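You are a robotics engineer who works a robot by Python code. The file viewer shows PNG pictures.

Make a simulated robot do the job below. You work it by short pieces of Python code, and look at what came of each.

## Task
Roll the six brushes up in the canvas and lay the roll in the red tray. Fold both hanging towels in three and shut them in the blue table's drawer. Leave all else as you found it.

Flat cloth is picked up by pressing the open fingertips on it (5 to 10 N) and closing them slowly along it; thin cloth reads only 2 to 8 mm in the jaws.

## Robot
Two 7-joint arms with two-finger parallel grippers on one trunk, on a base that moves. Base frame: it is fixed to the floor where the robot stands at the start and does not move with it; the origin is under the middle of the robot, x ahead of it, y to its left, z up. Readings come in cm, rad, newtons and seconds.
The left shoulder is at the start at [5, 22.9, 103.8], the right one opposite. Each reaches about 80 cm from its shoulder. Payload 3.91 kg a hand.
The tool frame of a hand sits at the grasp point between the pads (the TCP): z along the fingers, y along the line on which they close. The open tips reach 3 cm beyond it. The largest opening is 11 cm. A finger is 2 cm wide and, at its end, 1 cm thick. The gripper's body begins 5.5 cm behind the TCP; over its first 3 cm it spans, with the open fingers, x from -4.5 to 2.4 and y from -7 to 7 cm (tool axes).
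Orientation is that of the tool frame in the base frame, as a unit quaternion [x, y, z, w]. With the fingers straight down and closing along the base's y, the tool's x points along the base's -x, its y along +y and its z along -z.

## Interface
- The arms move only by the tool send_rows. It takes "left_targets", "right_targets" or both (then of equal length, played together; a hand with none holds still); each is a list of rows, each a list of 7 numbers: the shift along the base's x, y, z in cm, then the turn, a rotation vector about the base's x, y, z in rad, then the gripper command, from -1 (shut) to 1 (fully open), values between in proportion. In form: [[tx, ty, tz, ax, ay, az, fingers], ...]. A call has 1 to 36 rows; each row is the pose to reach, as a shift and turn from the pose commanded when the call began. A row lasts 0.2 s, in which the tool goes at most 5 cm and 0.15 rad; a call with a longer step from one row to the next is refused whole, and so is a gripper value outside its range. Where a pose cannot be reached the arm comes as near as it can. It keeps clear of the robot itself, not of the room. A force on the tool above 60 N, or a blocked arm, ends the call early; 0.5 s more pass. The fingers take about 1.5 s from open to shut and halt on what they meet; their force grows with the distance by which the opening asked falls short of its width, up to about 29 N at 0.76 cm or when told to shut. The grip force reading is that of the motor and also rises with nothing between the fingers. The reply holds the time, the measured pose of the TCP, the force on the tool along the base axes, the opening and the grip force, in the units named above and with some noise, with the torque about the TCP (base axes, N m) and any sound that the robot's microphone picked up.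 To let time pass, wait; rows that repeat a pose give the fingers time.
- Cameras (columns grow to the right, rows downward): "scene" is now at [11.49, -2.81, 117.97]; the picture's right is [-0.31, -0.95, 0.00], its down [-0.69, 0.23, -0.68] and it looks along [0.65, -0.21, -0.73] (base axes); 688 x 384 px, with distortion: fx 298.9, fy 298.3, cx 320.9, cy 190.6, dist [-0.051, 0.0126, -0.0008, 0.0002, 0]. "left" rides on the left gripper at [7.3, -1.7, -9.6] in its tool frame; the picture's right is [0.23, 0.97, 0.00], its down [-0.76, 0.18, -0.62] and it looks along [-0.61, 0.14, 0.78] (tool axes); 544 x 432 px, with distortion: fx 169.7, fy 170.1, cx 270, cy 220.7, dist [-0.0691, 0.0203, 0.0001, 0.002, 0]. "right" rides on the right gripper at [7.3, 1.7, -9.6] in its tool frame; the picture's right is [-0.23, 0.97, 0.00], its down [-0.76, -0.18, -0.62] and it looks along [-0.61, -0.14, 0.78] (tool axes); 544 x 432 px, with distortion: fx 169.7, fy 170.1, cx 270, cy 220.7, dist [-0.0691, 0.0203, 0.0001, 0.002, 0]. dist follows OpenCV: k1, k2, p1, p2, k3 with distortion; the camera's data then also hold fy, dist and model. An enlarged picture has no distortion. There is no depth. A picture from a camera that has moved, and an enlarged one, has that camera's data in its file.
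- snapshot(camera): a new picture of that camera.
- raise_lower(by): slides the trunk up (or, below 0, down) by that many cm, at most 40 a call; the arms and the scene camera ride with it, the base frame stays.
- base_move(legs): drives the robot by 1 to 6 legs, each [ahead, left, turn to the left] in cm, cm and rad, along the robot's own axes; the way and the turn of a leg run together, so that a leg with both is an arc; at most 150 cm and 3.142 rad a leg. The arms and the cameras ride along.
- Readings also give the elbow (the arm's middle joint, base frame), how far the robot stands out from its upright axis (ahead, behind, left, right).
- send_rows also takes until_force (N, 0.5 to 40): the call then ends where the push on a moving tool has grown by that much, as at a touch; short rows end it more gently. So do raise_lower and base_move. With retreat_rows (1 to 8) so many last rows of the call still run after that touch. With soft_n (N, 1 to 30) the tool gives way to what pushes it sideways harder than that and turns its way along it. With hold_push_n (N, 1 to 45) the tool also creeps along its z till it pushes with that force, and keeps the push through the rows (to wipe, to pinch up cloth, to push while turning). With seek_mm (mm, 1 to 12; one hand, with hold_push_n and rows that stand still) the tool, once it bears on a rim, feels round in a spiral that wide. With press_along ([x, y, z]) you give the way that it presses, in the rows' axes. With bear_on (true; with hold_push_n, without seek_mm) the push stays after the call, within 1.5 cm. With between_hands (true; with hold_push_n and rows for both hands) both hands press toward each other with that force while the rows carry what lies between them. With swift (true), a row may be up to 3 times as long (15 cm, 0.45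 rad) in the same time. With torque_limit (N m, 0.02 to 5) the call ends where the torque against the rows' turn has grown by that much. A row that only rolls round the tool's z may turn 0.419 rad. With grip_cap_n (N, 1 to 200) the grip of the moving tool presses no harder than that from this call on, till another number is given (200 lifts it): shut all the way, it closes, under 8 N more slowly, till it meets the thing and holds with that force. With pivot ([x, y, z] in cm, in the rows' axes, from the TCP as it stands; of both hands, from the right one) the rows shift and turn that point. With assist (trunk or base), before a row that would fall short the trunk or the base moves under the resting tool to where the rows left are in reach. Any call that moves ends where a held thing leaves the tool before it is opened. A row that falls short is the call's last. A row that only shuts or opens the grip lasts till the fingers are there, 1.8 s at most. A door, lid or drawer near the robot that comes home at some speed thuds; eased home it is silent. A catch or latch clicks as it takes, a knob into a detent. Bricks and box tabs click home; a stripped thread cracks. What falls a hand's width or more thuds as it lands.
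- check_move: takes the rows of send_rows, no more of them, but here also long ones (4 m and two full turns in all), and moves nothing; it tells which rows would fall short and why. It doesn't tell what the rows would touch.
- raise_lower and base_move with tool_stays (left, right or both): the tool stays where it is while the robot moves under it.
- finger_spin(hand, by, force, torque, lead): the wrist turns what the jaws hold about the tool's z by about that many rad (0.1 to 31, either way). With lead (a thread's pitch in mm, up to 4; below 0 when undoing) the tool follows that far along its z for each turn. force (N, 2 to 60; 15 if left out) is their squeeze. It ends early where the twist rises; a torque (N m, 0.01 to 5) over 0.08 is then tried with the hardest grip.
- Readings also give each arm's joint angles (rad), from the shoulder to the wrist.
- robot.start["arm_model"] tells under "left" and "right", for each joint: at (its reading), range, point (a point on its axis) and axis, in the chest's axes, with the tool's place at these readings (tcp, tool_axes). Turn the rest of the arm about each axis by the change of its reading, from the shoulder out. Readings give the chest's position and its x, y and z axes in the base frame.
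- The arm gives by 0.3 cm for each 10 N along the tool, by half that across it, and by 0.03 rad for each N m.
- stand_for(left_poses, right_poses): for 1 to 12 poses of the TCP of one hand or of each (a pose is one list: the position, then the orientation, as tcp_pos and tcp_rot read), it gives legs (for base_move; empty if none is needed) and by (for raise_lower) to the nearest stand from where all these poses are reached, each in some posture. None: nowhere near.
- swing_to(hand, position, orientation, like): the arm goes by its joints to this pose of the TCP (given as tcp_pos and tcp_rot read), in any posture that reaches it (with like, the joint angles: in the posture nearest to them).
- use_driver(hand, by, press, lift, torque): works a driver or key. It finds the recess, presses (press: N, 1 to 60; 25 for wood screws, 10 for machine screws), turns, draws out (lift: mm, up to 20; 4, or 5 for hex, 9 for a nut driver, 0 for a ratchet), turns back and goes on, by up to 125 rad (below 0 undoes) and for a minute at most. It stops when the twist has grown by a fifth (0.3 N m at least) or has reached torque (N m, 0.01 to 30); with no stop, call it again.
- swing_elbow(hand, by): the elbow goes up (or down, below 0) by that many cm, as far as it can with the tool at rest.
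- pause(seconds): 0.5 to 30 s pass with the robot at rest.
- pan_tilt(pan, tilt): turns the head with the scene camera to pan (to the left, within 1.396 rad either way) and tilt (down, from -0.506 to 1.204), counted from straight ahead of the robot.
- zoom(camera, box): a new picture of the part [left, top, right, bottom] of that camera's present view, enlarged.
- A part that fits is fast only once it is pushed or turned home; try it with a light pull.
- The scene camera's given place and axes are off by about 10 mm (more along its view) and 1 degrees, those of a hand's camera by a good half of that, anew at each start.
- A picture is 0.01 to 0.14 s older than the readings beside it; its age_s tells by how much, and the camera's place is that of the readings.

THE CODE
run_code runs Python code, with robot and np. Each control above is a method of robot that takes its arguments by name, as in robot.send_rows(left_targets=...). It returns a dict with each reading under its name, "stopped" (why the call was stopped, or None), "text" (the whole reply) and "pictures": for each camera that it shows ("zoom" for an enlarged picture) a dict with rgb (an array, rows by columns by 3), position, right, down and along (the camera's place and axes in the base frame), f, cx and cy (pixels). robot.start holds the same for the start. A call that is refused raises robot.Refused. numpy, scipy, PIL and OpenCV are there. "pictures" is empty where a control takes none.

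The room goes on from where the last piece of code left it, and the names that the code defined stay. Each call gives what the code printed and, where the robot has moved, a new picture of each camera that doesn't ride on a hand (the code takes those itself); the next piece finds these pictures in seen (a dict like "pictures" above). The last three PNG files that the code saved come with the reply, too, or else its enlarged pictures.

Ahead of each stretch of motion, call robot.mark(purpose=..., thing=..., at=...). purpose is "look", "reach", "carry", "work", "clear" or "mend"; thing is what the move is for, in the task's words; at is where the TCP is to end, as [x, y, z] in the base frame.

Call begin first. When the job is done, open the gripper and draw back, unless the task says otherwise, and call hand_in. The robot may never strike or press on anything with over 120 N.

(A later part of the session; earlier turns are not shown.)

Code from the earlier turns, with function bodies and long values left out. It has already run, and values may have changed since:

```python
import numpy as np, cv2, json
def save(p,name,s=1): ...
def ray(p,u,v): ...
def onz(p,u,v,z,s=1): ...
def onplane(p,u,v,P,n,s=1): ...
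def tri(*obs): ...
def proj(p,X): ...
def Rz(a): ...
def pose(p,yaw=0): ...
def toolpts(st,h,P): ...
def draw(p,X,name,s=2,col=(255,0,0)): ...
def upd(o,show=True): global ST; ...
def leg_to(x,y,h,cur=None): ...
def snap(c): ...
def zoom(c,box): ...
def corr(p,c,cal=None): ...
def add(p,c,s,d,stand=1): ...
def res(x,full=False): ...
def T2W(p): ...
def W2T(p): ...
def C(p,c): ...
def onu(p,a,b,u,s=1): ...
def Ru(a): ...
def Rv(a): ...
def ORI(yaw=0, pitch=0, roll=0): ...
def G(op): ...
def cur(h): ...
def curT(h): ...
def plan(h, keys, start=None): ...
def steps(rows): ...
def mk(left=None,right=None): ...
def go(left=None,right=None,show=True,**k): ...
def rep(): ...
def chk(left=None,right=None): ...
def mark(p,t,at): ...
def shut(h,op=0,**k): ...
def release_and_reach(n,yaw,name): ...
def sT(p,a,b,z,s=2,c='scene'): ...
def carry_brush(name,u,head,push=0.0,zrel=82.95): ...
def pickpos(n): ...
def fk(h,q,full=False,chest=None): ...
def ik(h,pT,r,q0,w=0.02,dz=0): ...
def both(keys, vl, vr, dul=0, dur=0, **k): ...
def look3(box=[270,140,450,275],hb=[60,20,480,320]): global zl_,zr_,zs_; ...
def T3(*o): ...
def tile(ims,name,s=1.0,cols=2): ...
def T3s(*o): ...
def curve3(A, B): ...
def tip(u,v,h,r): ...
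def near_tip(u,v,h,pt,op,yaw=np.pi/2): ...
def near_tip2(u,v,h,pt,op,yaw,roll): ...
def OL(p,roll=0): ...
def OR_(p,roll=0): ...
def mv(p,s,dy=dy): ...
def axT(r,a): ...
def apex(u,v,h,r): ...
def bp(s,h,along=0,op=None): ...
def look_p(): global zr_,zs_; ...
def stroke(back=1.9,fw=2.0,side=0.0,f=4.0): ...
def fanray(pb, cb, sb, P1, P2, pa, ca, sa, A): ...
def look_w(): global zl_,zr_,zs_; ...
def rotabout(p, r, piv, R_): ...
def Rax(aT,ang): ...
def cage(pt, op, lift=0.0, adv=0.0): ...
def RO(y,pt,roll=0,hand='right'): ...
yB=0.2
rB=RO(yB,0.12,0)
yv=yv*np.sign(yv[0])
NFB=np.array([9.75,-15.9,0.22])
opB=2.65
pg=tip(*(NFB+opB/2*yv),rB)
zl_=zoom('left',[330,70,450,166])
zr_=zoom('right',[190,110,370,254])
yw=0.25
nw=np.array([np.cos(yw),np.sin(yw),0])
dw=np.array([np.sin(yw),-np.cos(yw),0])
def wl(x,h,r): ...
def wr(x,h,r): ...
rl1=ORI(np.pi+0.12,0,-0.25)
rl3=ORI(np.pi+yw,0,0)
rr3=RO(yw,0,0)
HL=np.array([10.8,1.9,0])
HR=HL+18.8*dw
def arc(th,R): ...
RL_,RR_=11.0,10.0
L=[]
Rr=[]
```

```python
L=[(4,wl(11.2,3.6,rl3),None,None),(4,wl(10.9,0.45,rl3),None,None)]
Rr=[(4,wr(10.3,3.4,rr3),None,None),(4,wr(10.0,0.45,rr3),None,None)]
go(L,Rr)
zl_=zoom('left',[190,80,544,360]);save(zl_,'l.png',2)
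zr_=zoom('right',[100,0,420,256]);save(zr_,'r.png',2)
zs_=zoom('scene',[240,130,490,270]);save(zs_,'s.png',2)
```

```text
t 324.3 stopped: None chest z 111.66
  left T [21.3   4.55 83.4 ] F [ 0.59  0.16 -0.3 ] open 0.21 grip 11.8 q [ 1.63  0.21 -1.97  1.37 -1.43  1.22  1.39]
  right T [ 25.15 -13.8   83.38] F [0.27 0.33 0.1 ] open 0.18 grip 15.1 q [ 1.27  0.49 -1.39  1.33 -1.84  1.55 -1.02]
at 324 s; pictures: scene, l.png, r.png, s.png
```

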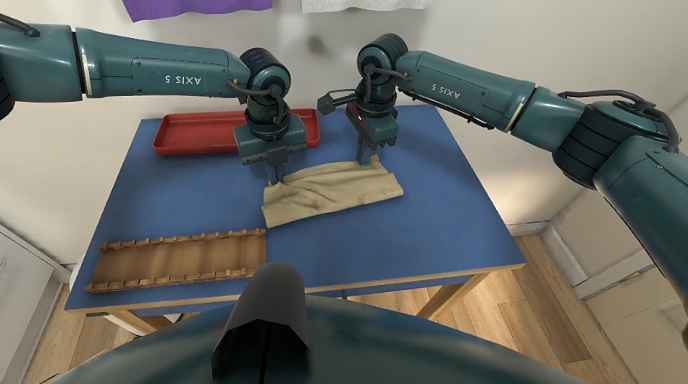

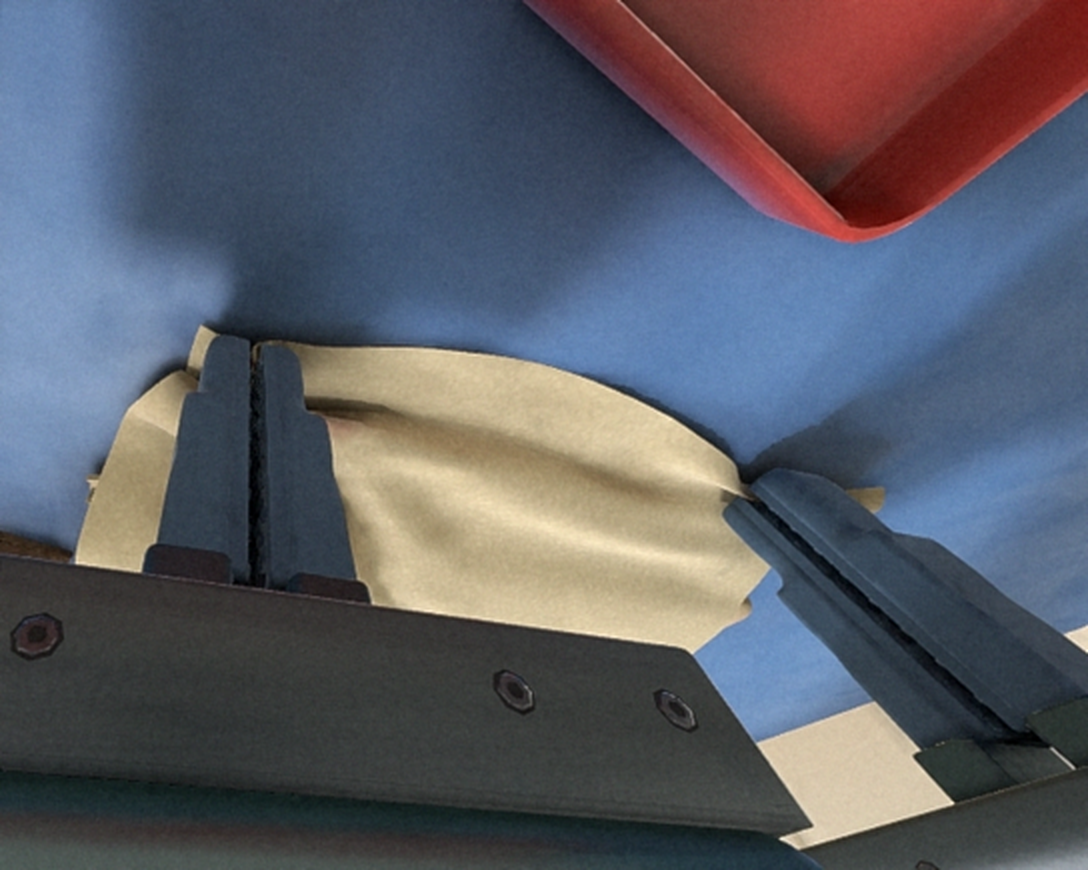

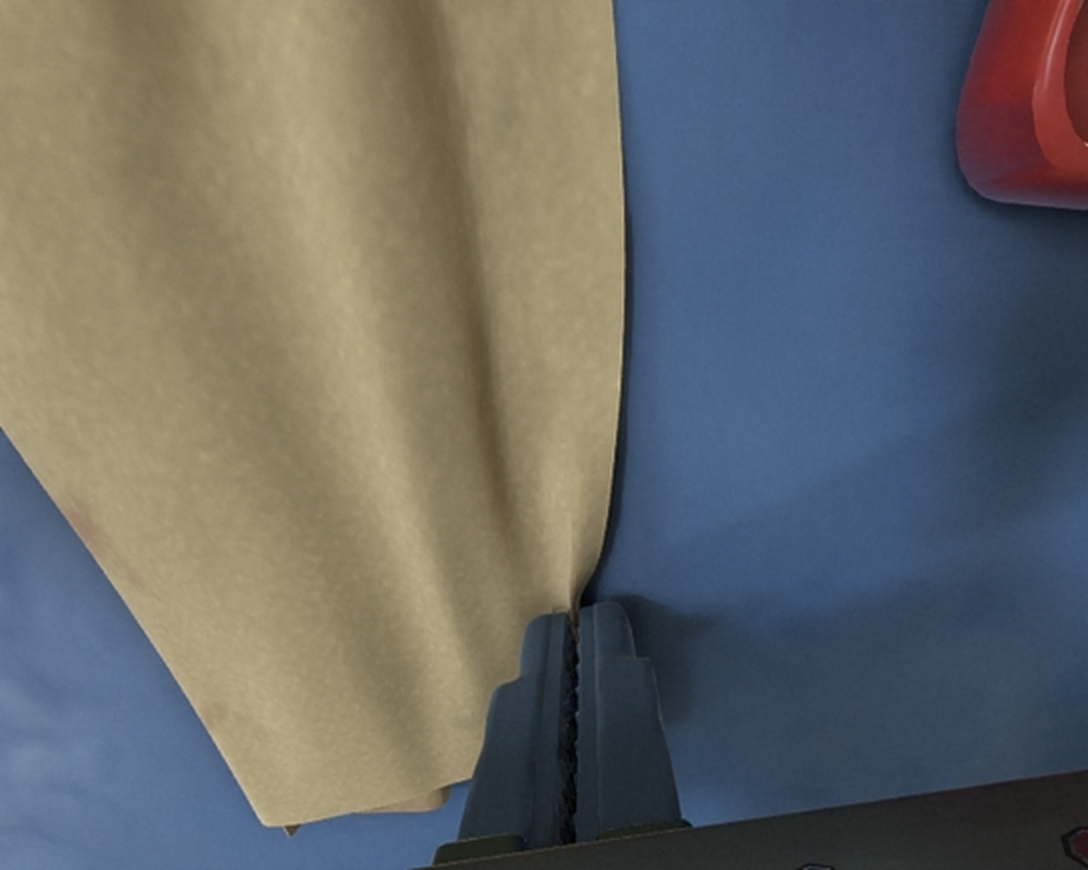

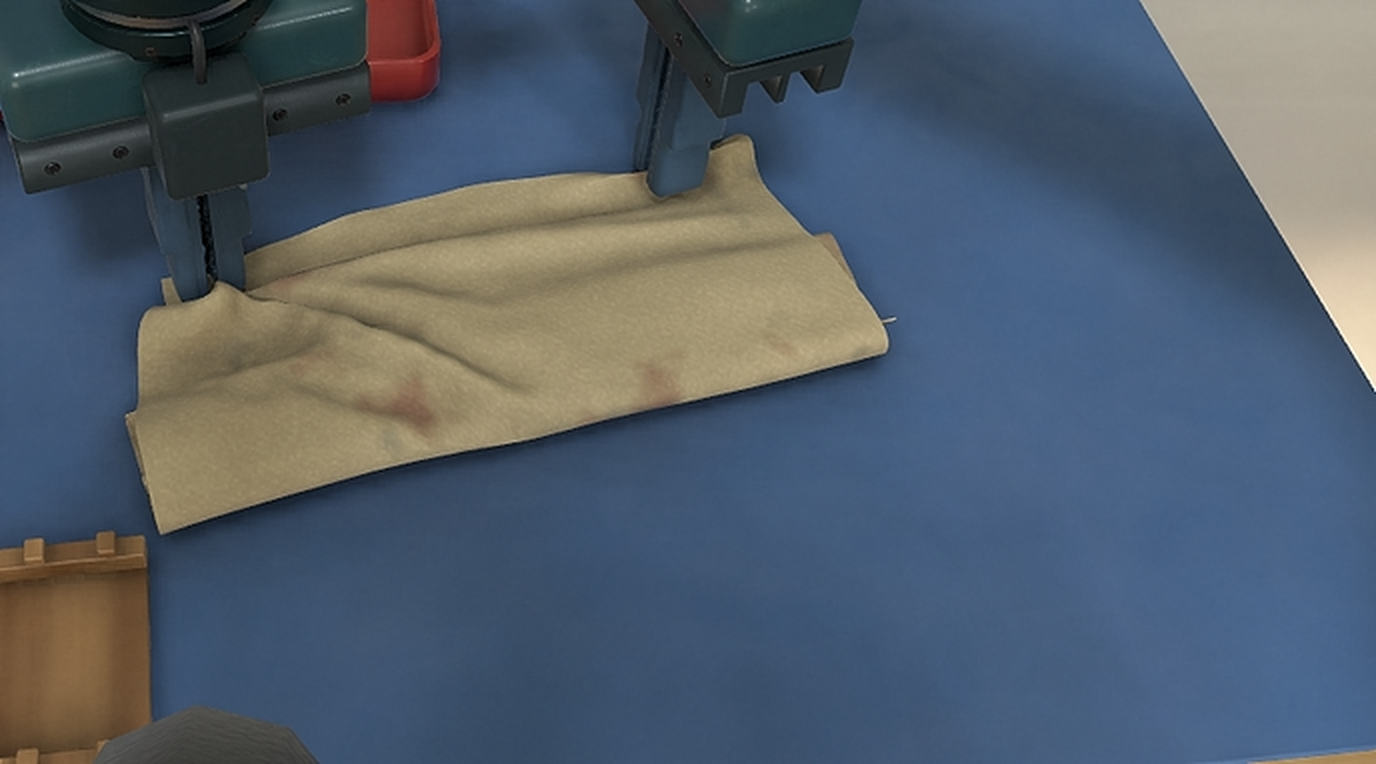

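```python
NL,NR=sT(zs_,162,528,80.3),sT(zs_,887,345,80.3);FL,FR=sT(zs_,126,413,80.6),sT(zs_,833,235,80.6)
print(NL,FL,NR,FR)
EL=(NL+FL)/2;ER=(NR+FR)/2;yr=np.arctan2(ER[0]-EL[0],EL[1]-ER[1]);print(EL,ER,yr,np.linalg.norm(EL-ER))
dr=np.array([np.sin(yr),-np.cos(yr),0]);nr=np.array([np.cos(yr),np.sin(yr),0])
rlm=Rz(yr)*ORI(np.pi,0,-0.25);rrm=Rz(yr)*ORI(-np.pi,0,0.25)
pl=curT('left');pr=curT('right')
cl=EL+0.5*dr;cr=ER-0.5*dr
L=[(3,None,None,2.6),(3,pl+[0,0,3.5],None,None),(12,tip(cl[0],cl[1],3.6,rlm),rlm,3.4)]
Rr=[(3,None,None,2.6),(3,pr+[0.3,0,3.5],Rz(yw)*ORI(-np.pi/2-0.2),None),(6,[22,-17,87],Rz(yr)*ORI(-2.45,0,0.12),None),(6,tip(cr[0],cr[1],3.6,rrm),rrm,3.4)]
chk(L,Rr)
```

```text
[10.94  6.19 80.3 ] [15.42  7.34 80.6 ] [ 16.03 -19.47  80.3 ] [ 21.14 -18.82  80.6 ]
[13.18  6.76 80.45] [ 18.59 -19.15  80.45] 0.2057783637738742 26.464864117075606
left_targets 18 (np.float64(1.69), np.float64(0.022))
right_targets 18 (np.float64(1.68), np.float64(0.122))
every row is in reach
at 324 s; pictures: scene
```

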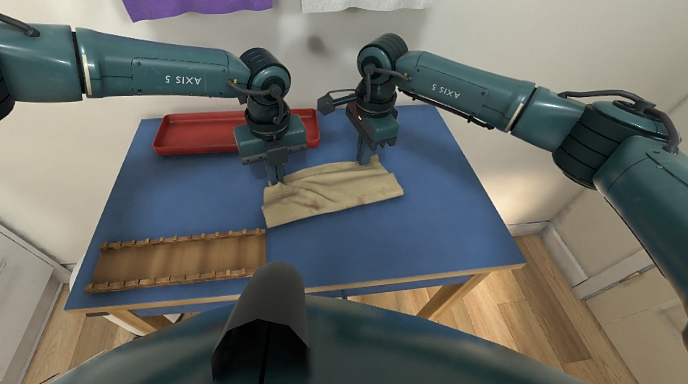

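```python
ql=np.array([1.63,0.21,-1.97,1.37,-1.43,1.22,1.39]);qr=np.array([1.27,0.49,-1.39,1.33,-1.84,1.55,0.6])
for pt in(0.3,0.45):
  for h in (0.8,8):
    a=ORI(np.pi,pt,-0.2);b=ORI(-np.pi,pt,0.2)
    print(pt,h,[np.round(x,2) for x in ik('left',tip(36.5,23.5,h,a),a,ql)],[np.round(x,2) for x in ik('right',tip(37,1.3,h,b),b,qr)])
mark('reach','roll',tip(cl[0],cl[1],0.3,rlm))
go(L,Rr)
zl_=zoom('left',[170,90,390,266]);save(zl_,'l.png',2)
zr_=zoom('right',[150,90,370,266]);save(zr_,'r.png',2)
zs_=zoom('scene',[220,130,470,270]);save(zs_,'s.png',2)
```

```text
0.3 0.8 [array([ 1.53,  0.59, -1.87,  1.1 , -1.43,  0.91,  0.54]), np.float64(0.0)] [array([ 1.3 ,  0.03, -1.35,  0.75, -1.95,  1.15,  0.72]), np.float64(0.0)]
0.3 8 [array([ 1.65,  0.62, -1.84,  1.16, -1.41,  1.04,  0.56]), np.float64(0.0)] [array([ 1.41,  0.06, -1.31,  0.84, -1.91,  1.28,  0.76]), np.float64(0.0)]
0.45 0.8 [array([ 1.57,  0.66, -1.97,  1.28, -1.61,  0.72,  0.76]), np.float64(0.0)] [array([ 1.25,  0.12, -1.37,  0.98, -2.14,  1.08,  0.92]), np.float64(0.0)]
0.45 8 [array([ 1.69,  0.7 , -1.92,  1.35, -1.57,  0.86,  0.75]), np.float64(0.0)] [array([ 1.36,  0.15, -1.33,  1.06, -2.08,  1.21,  0.93]), np.float64(0.0)]
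t 329.6 stopped: None chest z 111.65
  left T [13.14  7.05 86.43] F [ 0.88 -0.71 -0.9 ] open 3.23 grip 0.1 q [ 1.7   0.55 -1.95  1.92 -1.56  0.99  1.57]
  right T [ 18.62 -19.43  86.39] F [0.27 0.33 0.  ] open 3.44 grip 0.1 q [ 1.12  0.83 -1.16  1.66 -1.65  1.54  0.54]
at 330 s; pictures: scene, l.png, r.png, s.png
```

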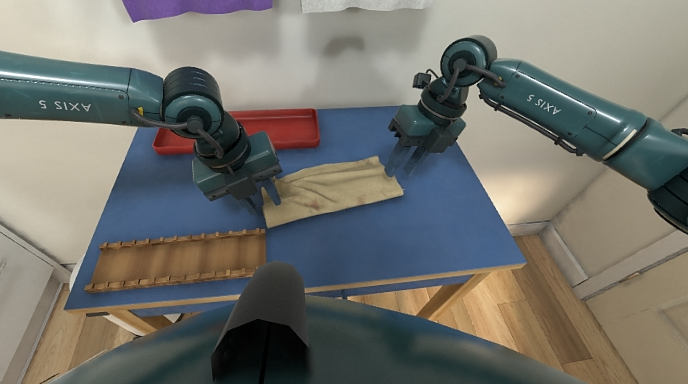

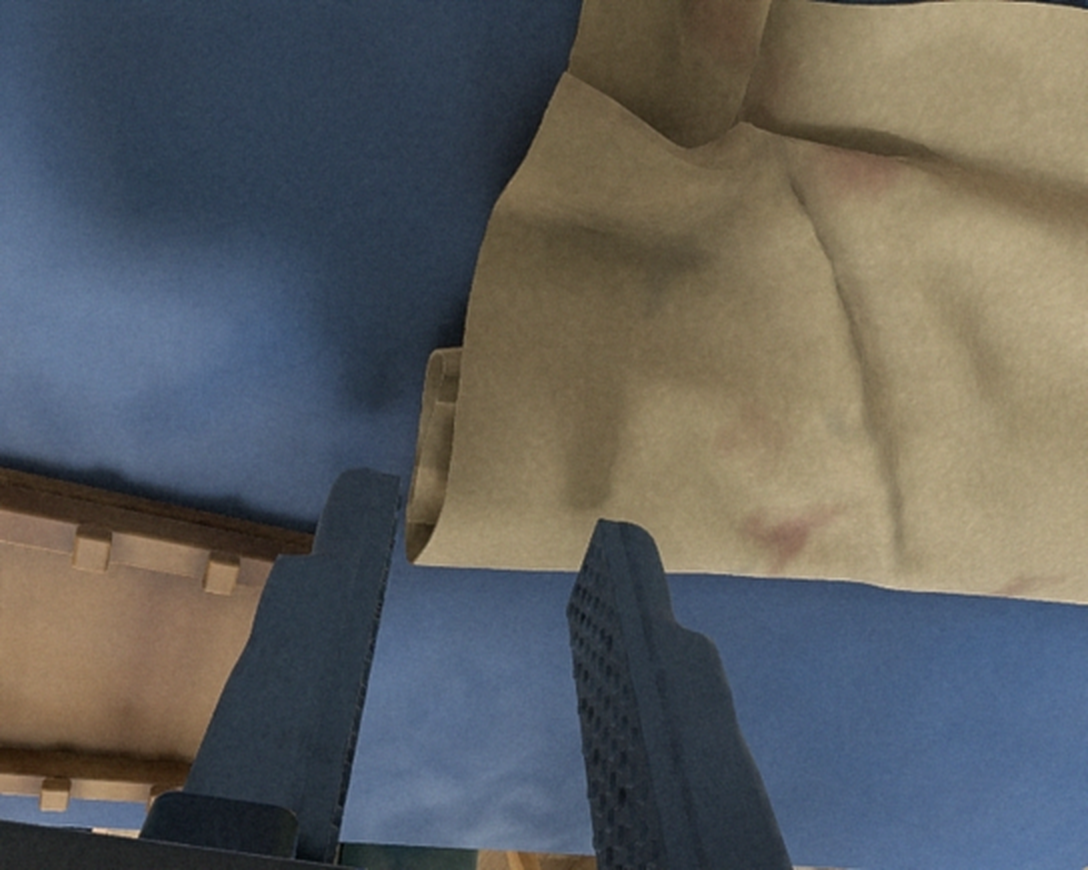

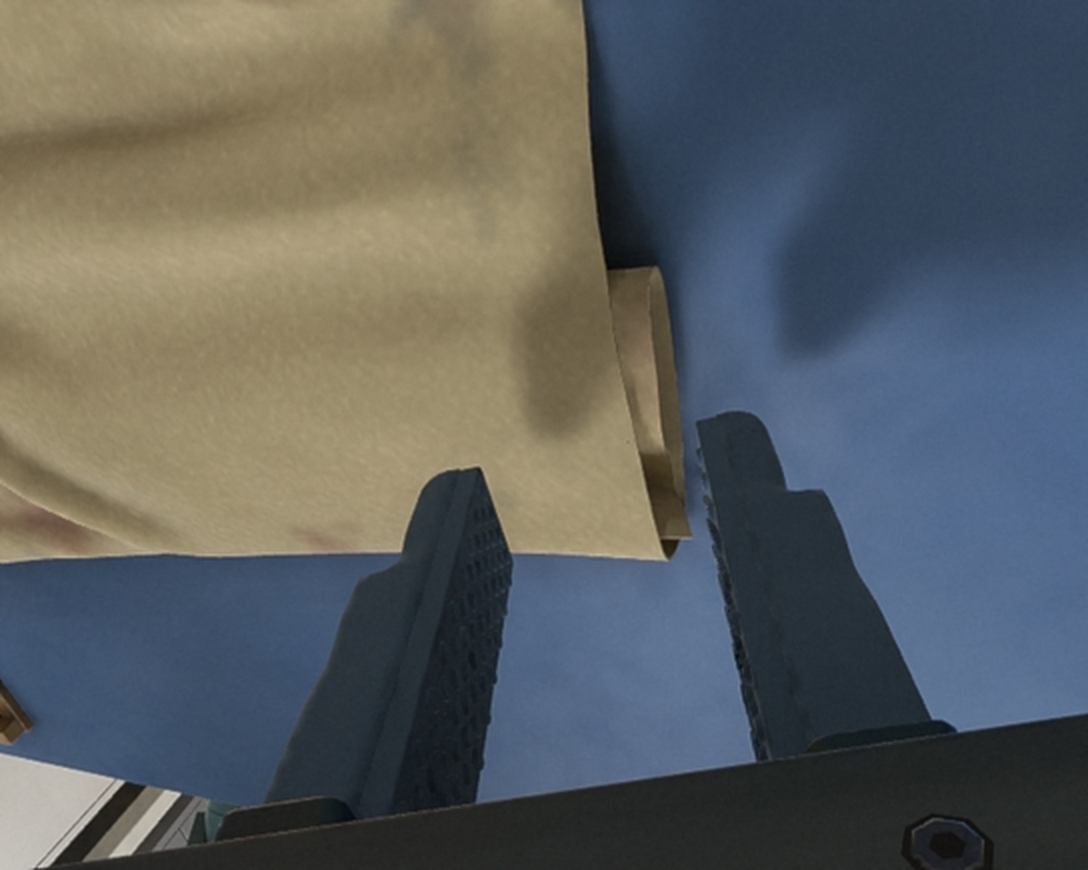

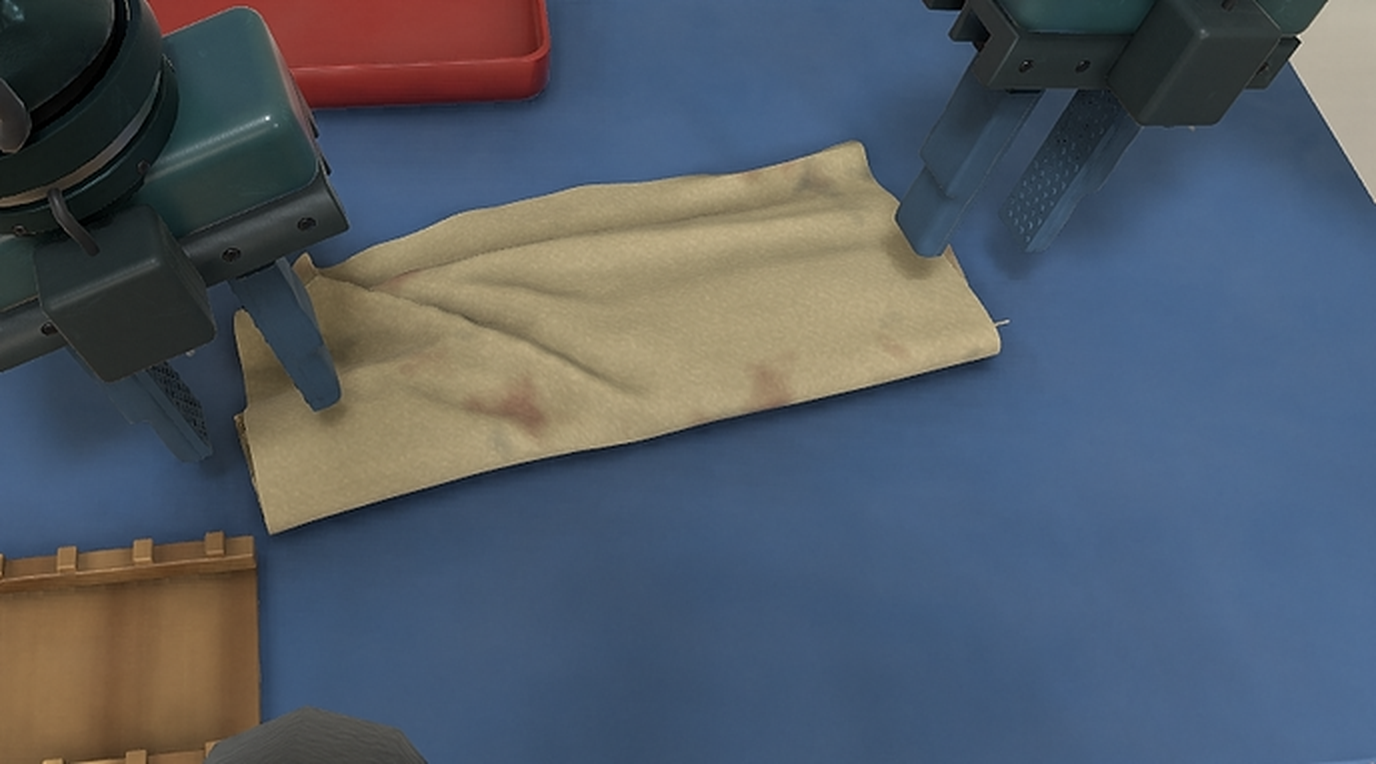

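```python
def lo(p,c,a,b,z): return sT(p,a,b,z,c=c)
for n,(a,b,z) in dict(near=(412,562,80.2),far=(432,351,80.2),base=(413,470,79.8),Bedge=(455,440,81.0),Bedge_lo=(455,440,80.5)).items():
    p=lo(zl_,'left',a,b,z);print('L',n,p.round(2),'along',((p-EL)@dr).round(2),'across',((p-EL)@nr).round(2))
for n,(a,b,z) in dict(near=(668,560,80.5),far=(655,267,80.3),base=(680,400,79.8),Aedge=(658,400,80.7),Bedge=(628,400,81.0)).items():
    p=lo(zr_,'right',a,b,z);print('R',n,p.round(2),'along',((p-ER)@dr).round(2),'across',((p-ER)@nr).round(2))
print(T3((zs_,'scene',1009,322),(zr_,'right',690,538)))
```

```text
L near [10.47  5.91 80.2 ] along 0.28 across -2.82
L far [15.04  7.25 80.2 ] along -0.1 across 1.93
L base [12.44  6.57 79.8 ] along 0.04 across -0.76
L Bedge [13.84  6.45 81.  ] along 0.44 across 0.58
L Bedge_lo [13.64  6.25 80.5 ] along 0.59 across 0.35
R near [ 15.17 -19.37  80.5 ] along -0.48 across -3.39
R far [ 21.14 -18.9   80.3 ] along 0.28 across 2.55
R base [ 18.55 -19.37  79.8 ] along 0.21 across -0.08
R Aedge [ 18.93 -19.09  80.7 ] along 0.01 across 0.34
R Bedge [ 19.02 -18.58  81.  ] along -0.47 across 0.54
(array([ 16.32, -19.82,  81.18]), 0.09)
at 330 s; pictures: none, as the robot has not moved
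```

```python
rlm=Rz(yr)*ORI(np.pi,0,-0.09);rrm=Rz(yr)*ORI(-np.pi,0,0.09)
yl_=axT(rlm,[0,1,0]);yl_*=np.sign(yl_[1]);yr_=axT(rrm,[0,1,0]);yr_*=-np.sign(yr_[1])   # toward the outer finger
IL=EL+2.0*dr-0.3*nr;IR=ER-2.2*dr-0.1*nr
oL,oR=2.6,2.85
def mp(I,h,op,y,r): return tip(*(np.array([I[0],I[1],h])+op/2*y),r)
L=[(3,mp(IL,2.0,oL,yl_,rlm),rlm,oL),(5,mp(IL,0.55,oL,yl_,rlm),None,None),(2,None,None,None)]
Rr=[(3,mp(IR,2.0,oR,yr_,rrm),rrm,oR),(5,mp(IR,0.55,oR,yr_,rrm),None,None),(2,None,None,None)]
go(L,Rr,grip_cap_n=200)
def look_e():
    global zl_,zr_,zs_
    zl_=zoom('left',[210,130,350,242]);save(zl_,'l.png',2)
    zr_=zoom('right',[190,130,330,242]);save(zr_,'r.png',2)
    zs_=zoom('scene',[220,130,470,270]);save(zs_,'s.png',2)
look_e()
```

```text
t 331.7 stopped: None chest z 111.65
  left T [12.96  6.29 83.34] F [ 0.23 -0.28 -0.5 ] open 2.56 grip 0.0 q [ 1.68  0.4  -2.    1.82 -1.58  1.08  1.62]
  right T [ 18.37 -18.66  83.36] F [0.19 0.12 0.3 ] open 2.83 grip 0.1 q [ 1.12  0.77 -1.24  1.68 -1.82  1.55  0.63]
at 332 s; pictures: scene, l.png, r.png, s.png
```

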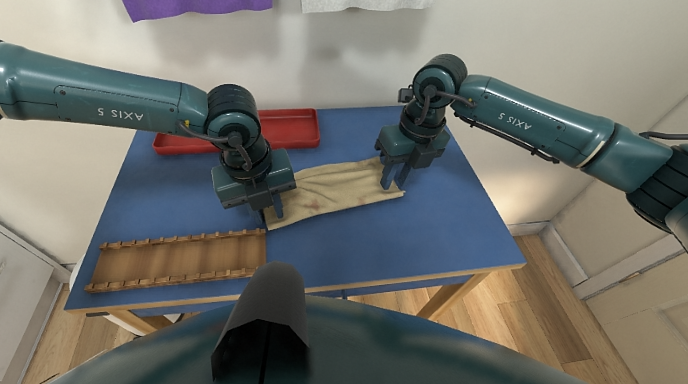

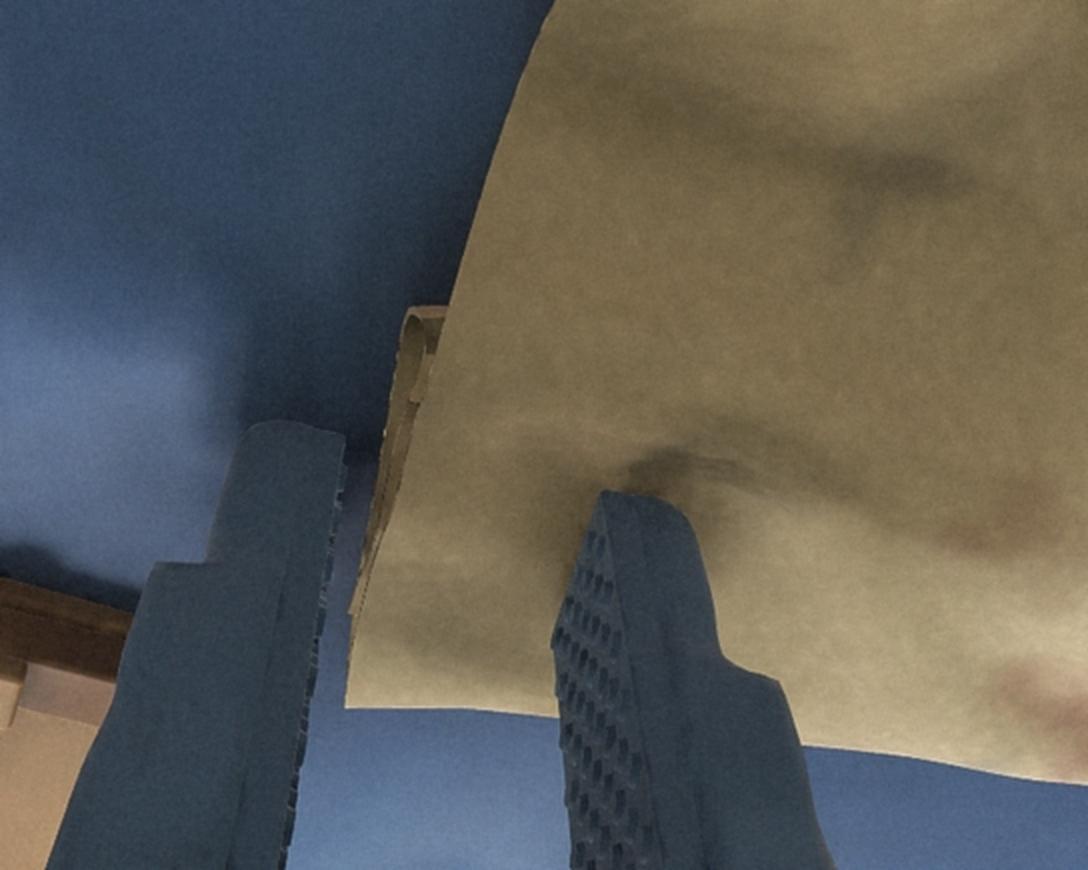

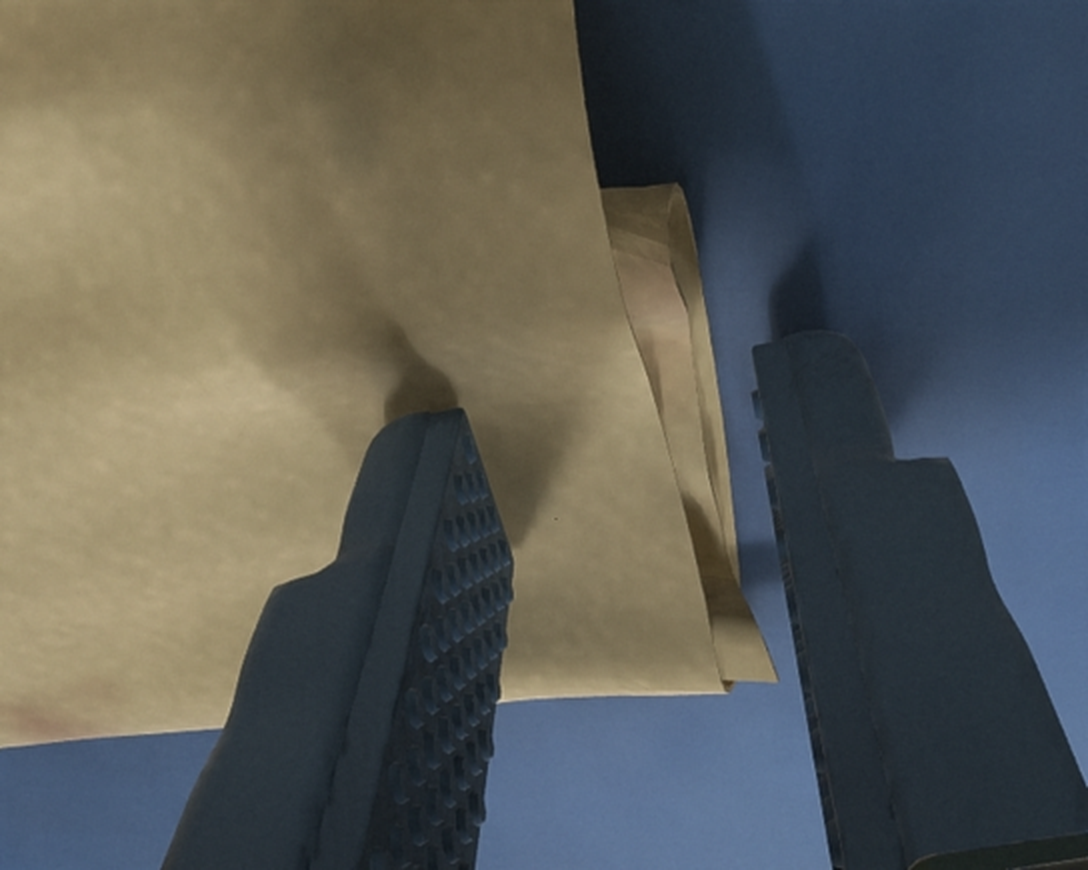

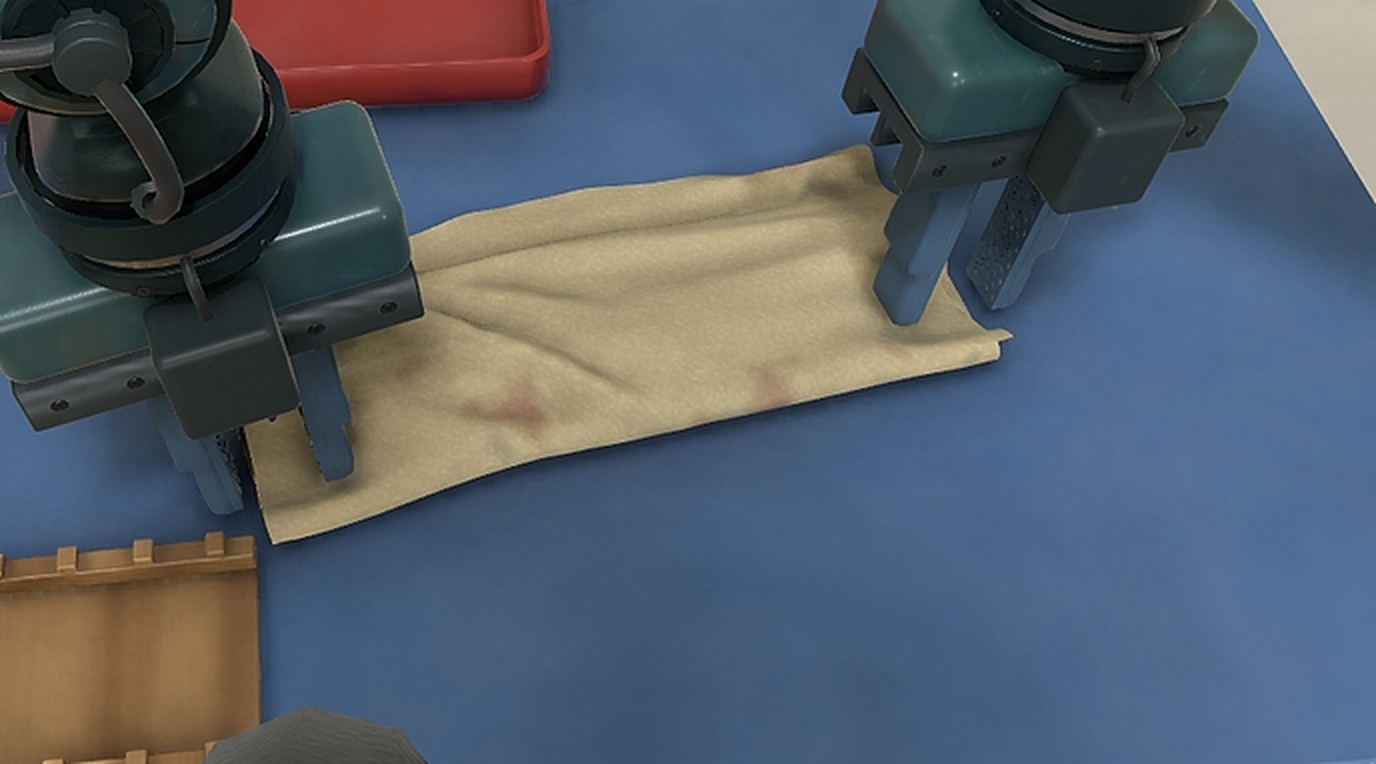

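```python
go([(5,None,None,None)],[(5,None,None,None)],hold_push_n=4)
pl=curT('left');pr=curT('right')
go([(10,pl+1.15*dr,None,0),(2,None,None,0)],[(10,pr-1.25*dr,None,0),(2,None,None,0)],hold_push_n=4)
look_e()
```

```text
t 332.9 stopped: None chest z 111.66
  left T [12.95  6.25 82.95] F [-0.05  0.5   4.8 ] open 2.56 grip 0.1 q [ 1.67  0.4  -2.    1.81 -1.58  1.07  1.62]
  right T [ 18.43 -18.66  83.21] F [ 0.65 -0.43  4.2 ] open 2.82 grip 0.0 q [ 1.11  0.77 -1.24  1.68 -1.82  1.54  0.63]
t 335.7 stopped: None chest z 111.65
  left T [13.26  5.05 82.91] F [-0.25  1.38  4.4 ] open 0.58 grip 28.6 q [ 1.66  0.36 -1.99  1.78 -1.58  1.08  1.62]
  right T [ 18.19 -17.4   82.95] F [ 0.22 -1.08  3.8 ] open 0.2 grip 19.5 q [ 1.11  0.74 -1.25  1.68 -1.83  1.54  0.66]
at 339 s; pictures: scene, l.png, r.png, s.png
```

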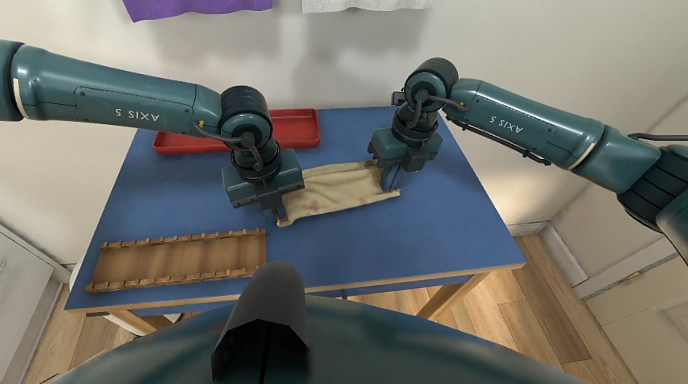

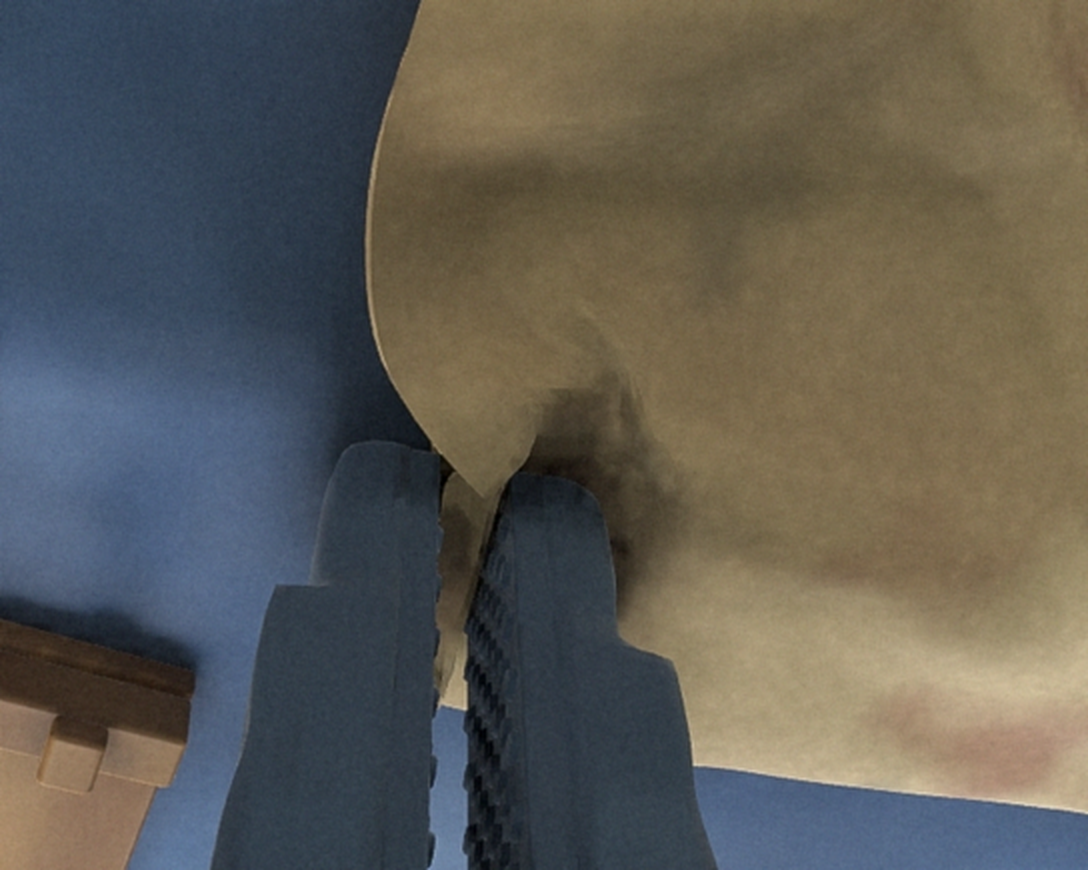

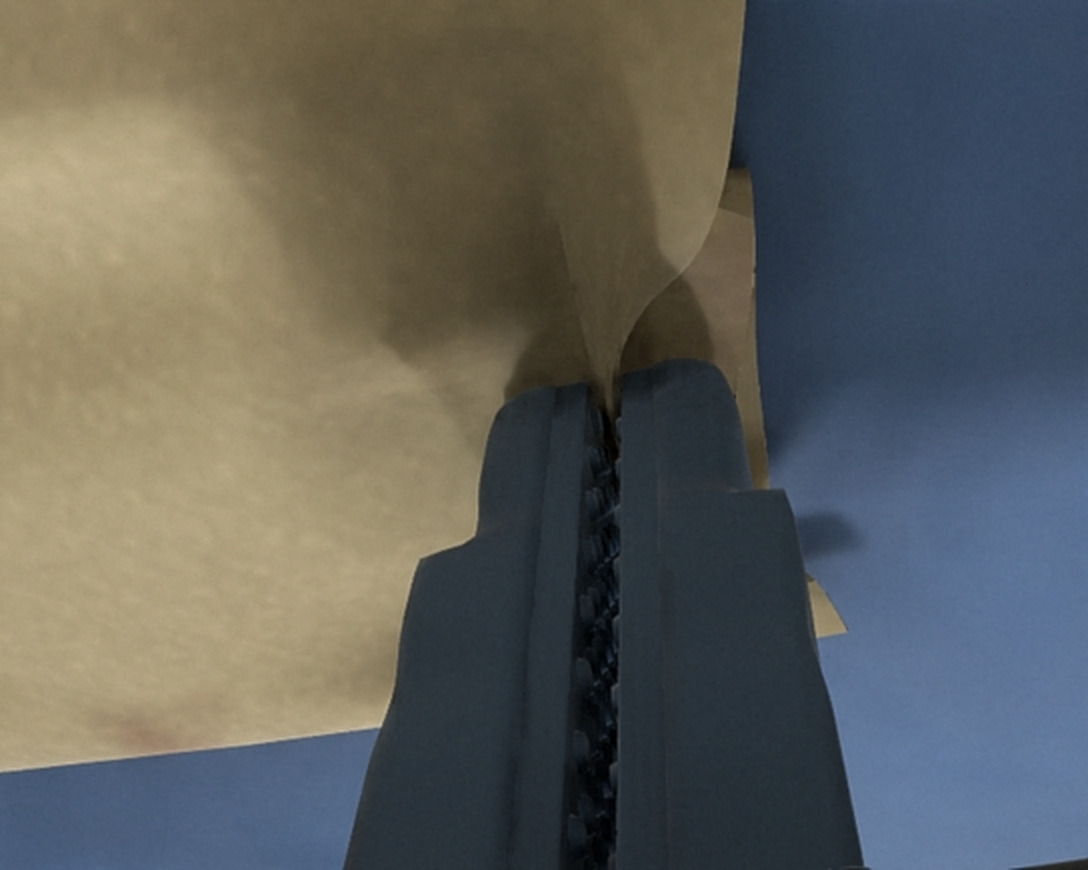

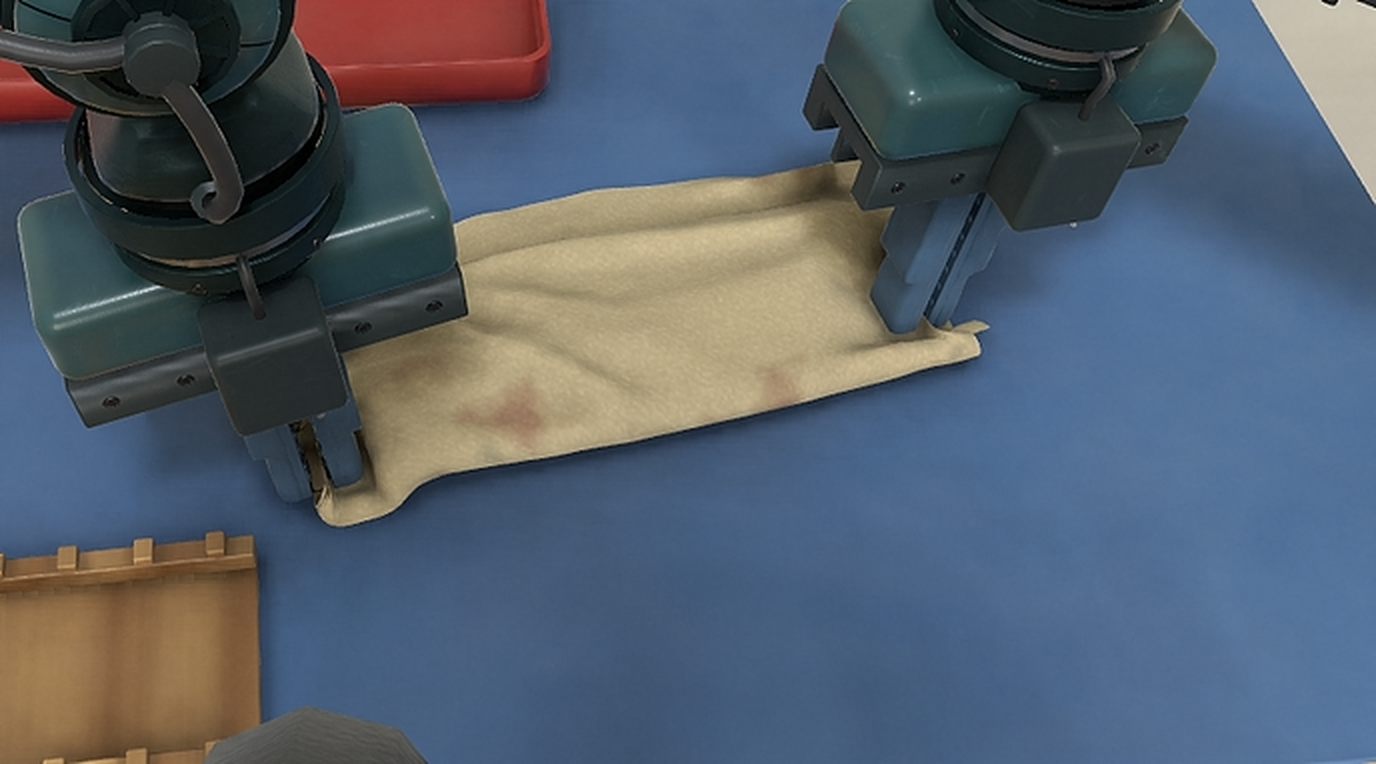

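```python
mark('mend','roll',curT('right'))
pr=curT('right');rrm=Rz(yr)*ORI(-np.pi,0,0.125)
tc=pr+3*axT(Rz(yr)*ORI(-np.pi,0,0.09),[0,0,1]);IR=np.array([tc[0],tc[1],0])-0.15*dr+0.25*nr
yr_=axT(rrm,[0,1,0]);yr_*=-np.sign(yr_[1]);oR=2.9
go(None,[(2,pr+[0,0,0.6]+0.3*dr,None,0.8),(4,mp(IR,1.2,oR,yr_,rrm),rrm,oR),(3,mp(IR,0.45,oR,yr_,rrm),None,None)],show=False)
go(None,[(5,None,None,None)],hold_push_n=5)
print(mp(IR,0.35,oR,yr_,rrm))
zr_=zoom('right',[190,130,330,242]);save(zr_,'r.png',2)
```

```text
t 342.0 stopped: None chest z 111.65
  left T [13.26  5.05 82.91] F [0.   0.91 4.2 ] open 0.58 grip 29.1 q [ 1.66  0.36 -1.99  1.78 -1.58  1.08  1.62]
  right T [ 18.61 -18.68  82.95] F [-0.42 -0.75  5.6 ] open 2.88 grip 0.0 q [ 1.11  0.76 -1.24  1.65 -1.8   1.54  0.6 ]
[ 18.72 -18.72  83.05]
at 342 s; pictures: scene, r.png
```

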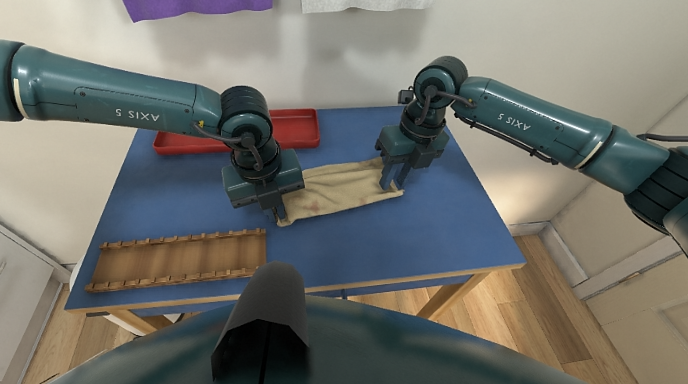

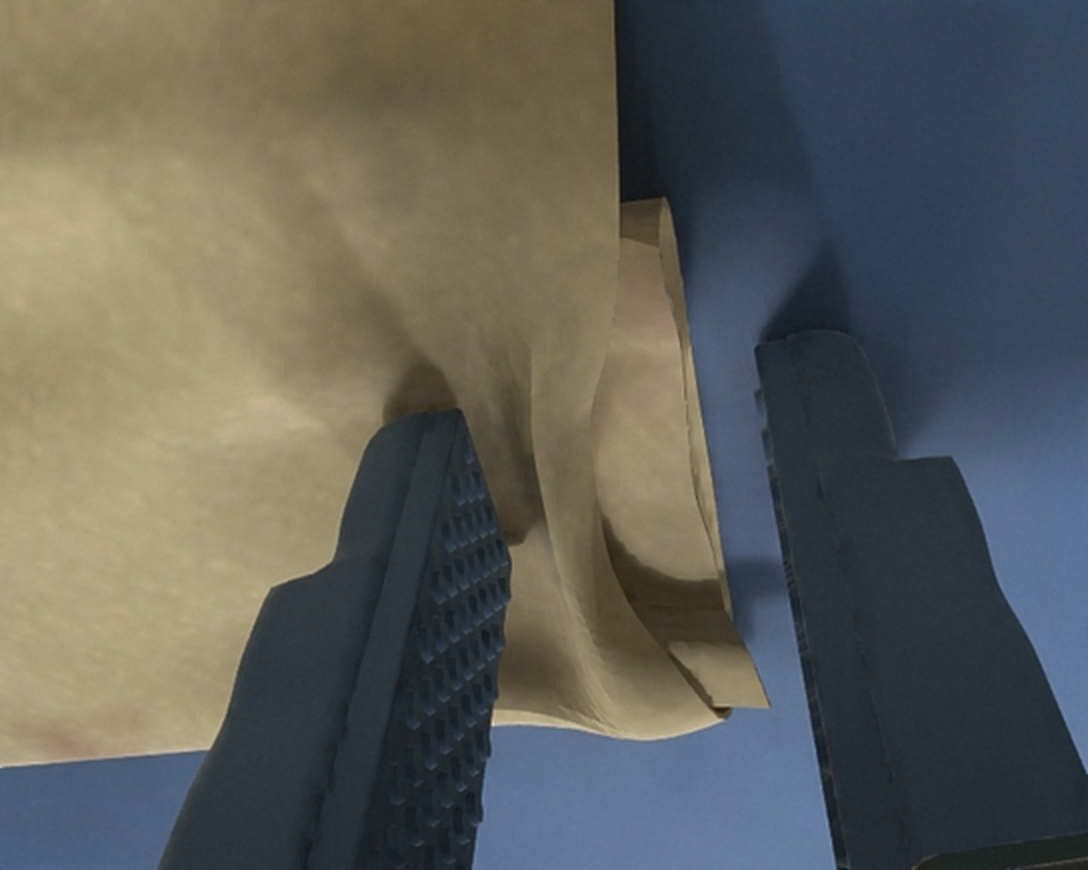

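```python
pr=curT('right')
go(None,[(10,pr-1.25*dr+[0,0,-0.08],None,0),(2,None,None,0)],hold_push_n=6)
zr_=zoom('right',[190,130,330,242]);save(zr_,'r.png',2)
zs_=zoom('scene',[340,150,440,206]);save(zs_,'s.png',2)
```

```text
t 349.4 stopped: None chest z 111.65
  left T [13.26  5.04 82.92] F [0.01 0.81 3.7 ] open 0.58 grip 29.2 q [ 1.66  0.36 -1.99  1.78 -1.58  1.08  1.62]
  right T [ 18.45 -17.42  82.83] F [ 0.1 -1.8  6.5] open 0.32 grip 5.0 q [ 1.1   0.74 -1.24  1.66 -1.81  1.53  0.63]
at 349 s; pictures: scene, r.png, s.png
```

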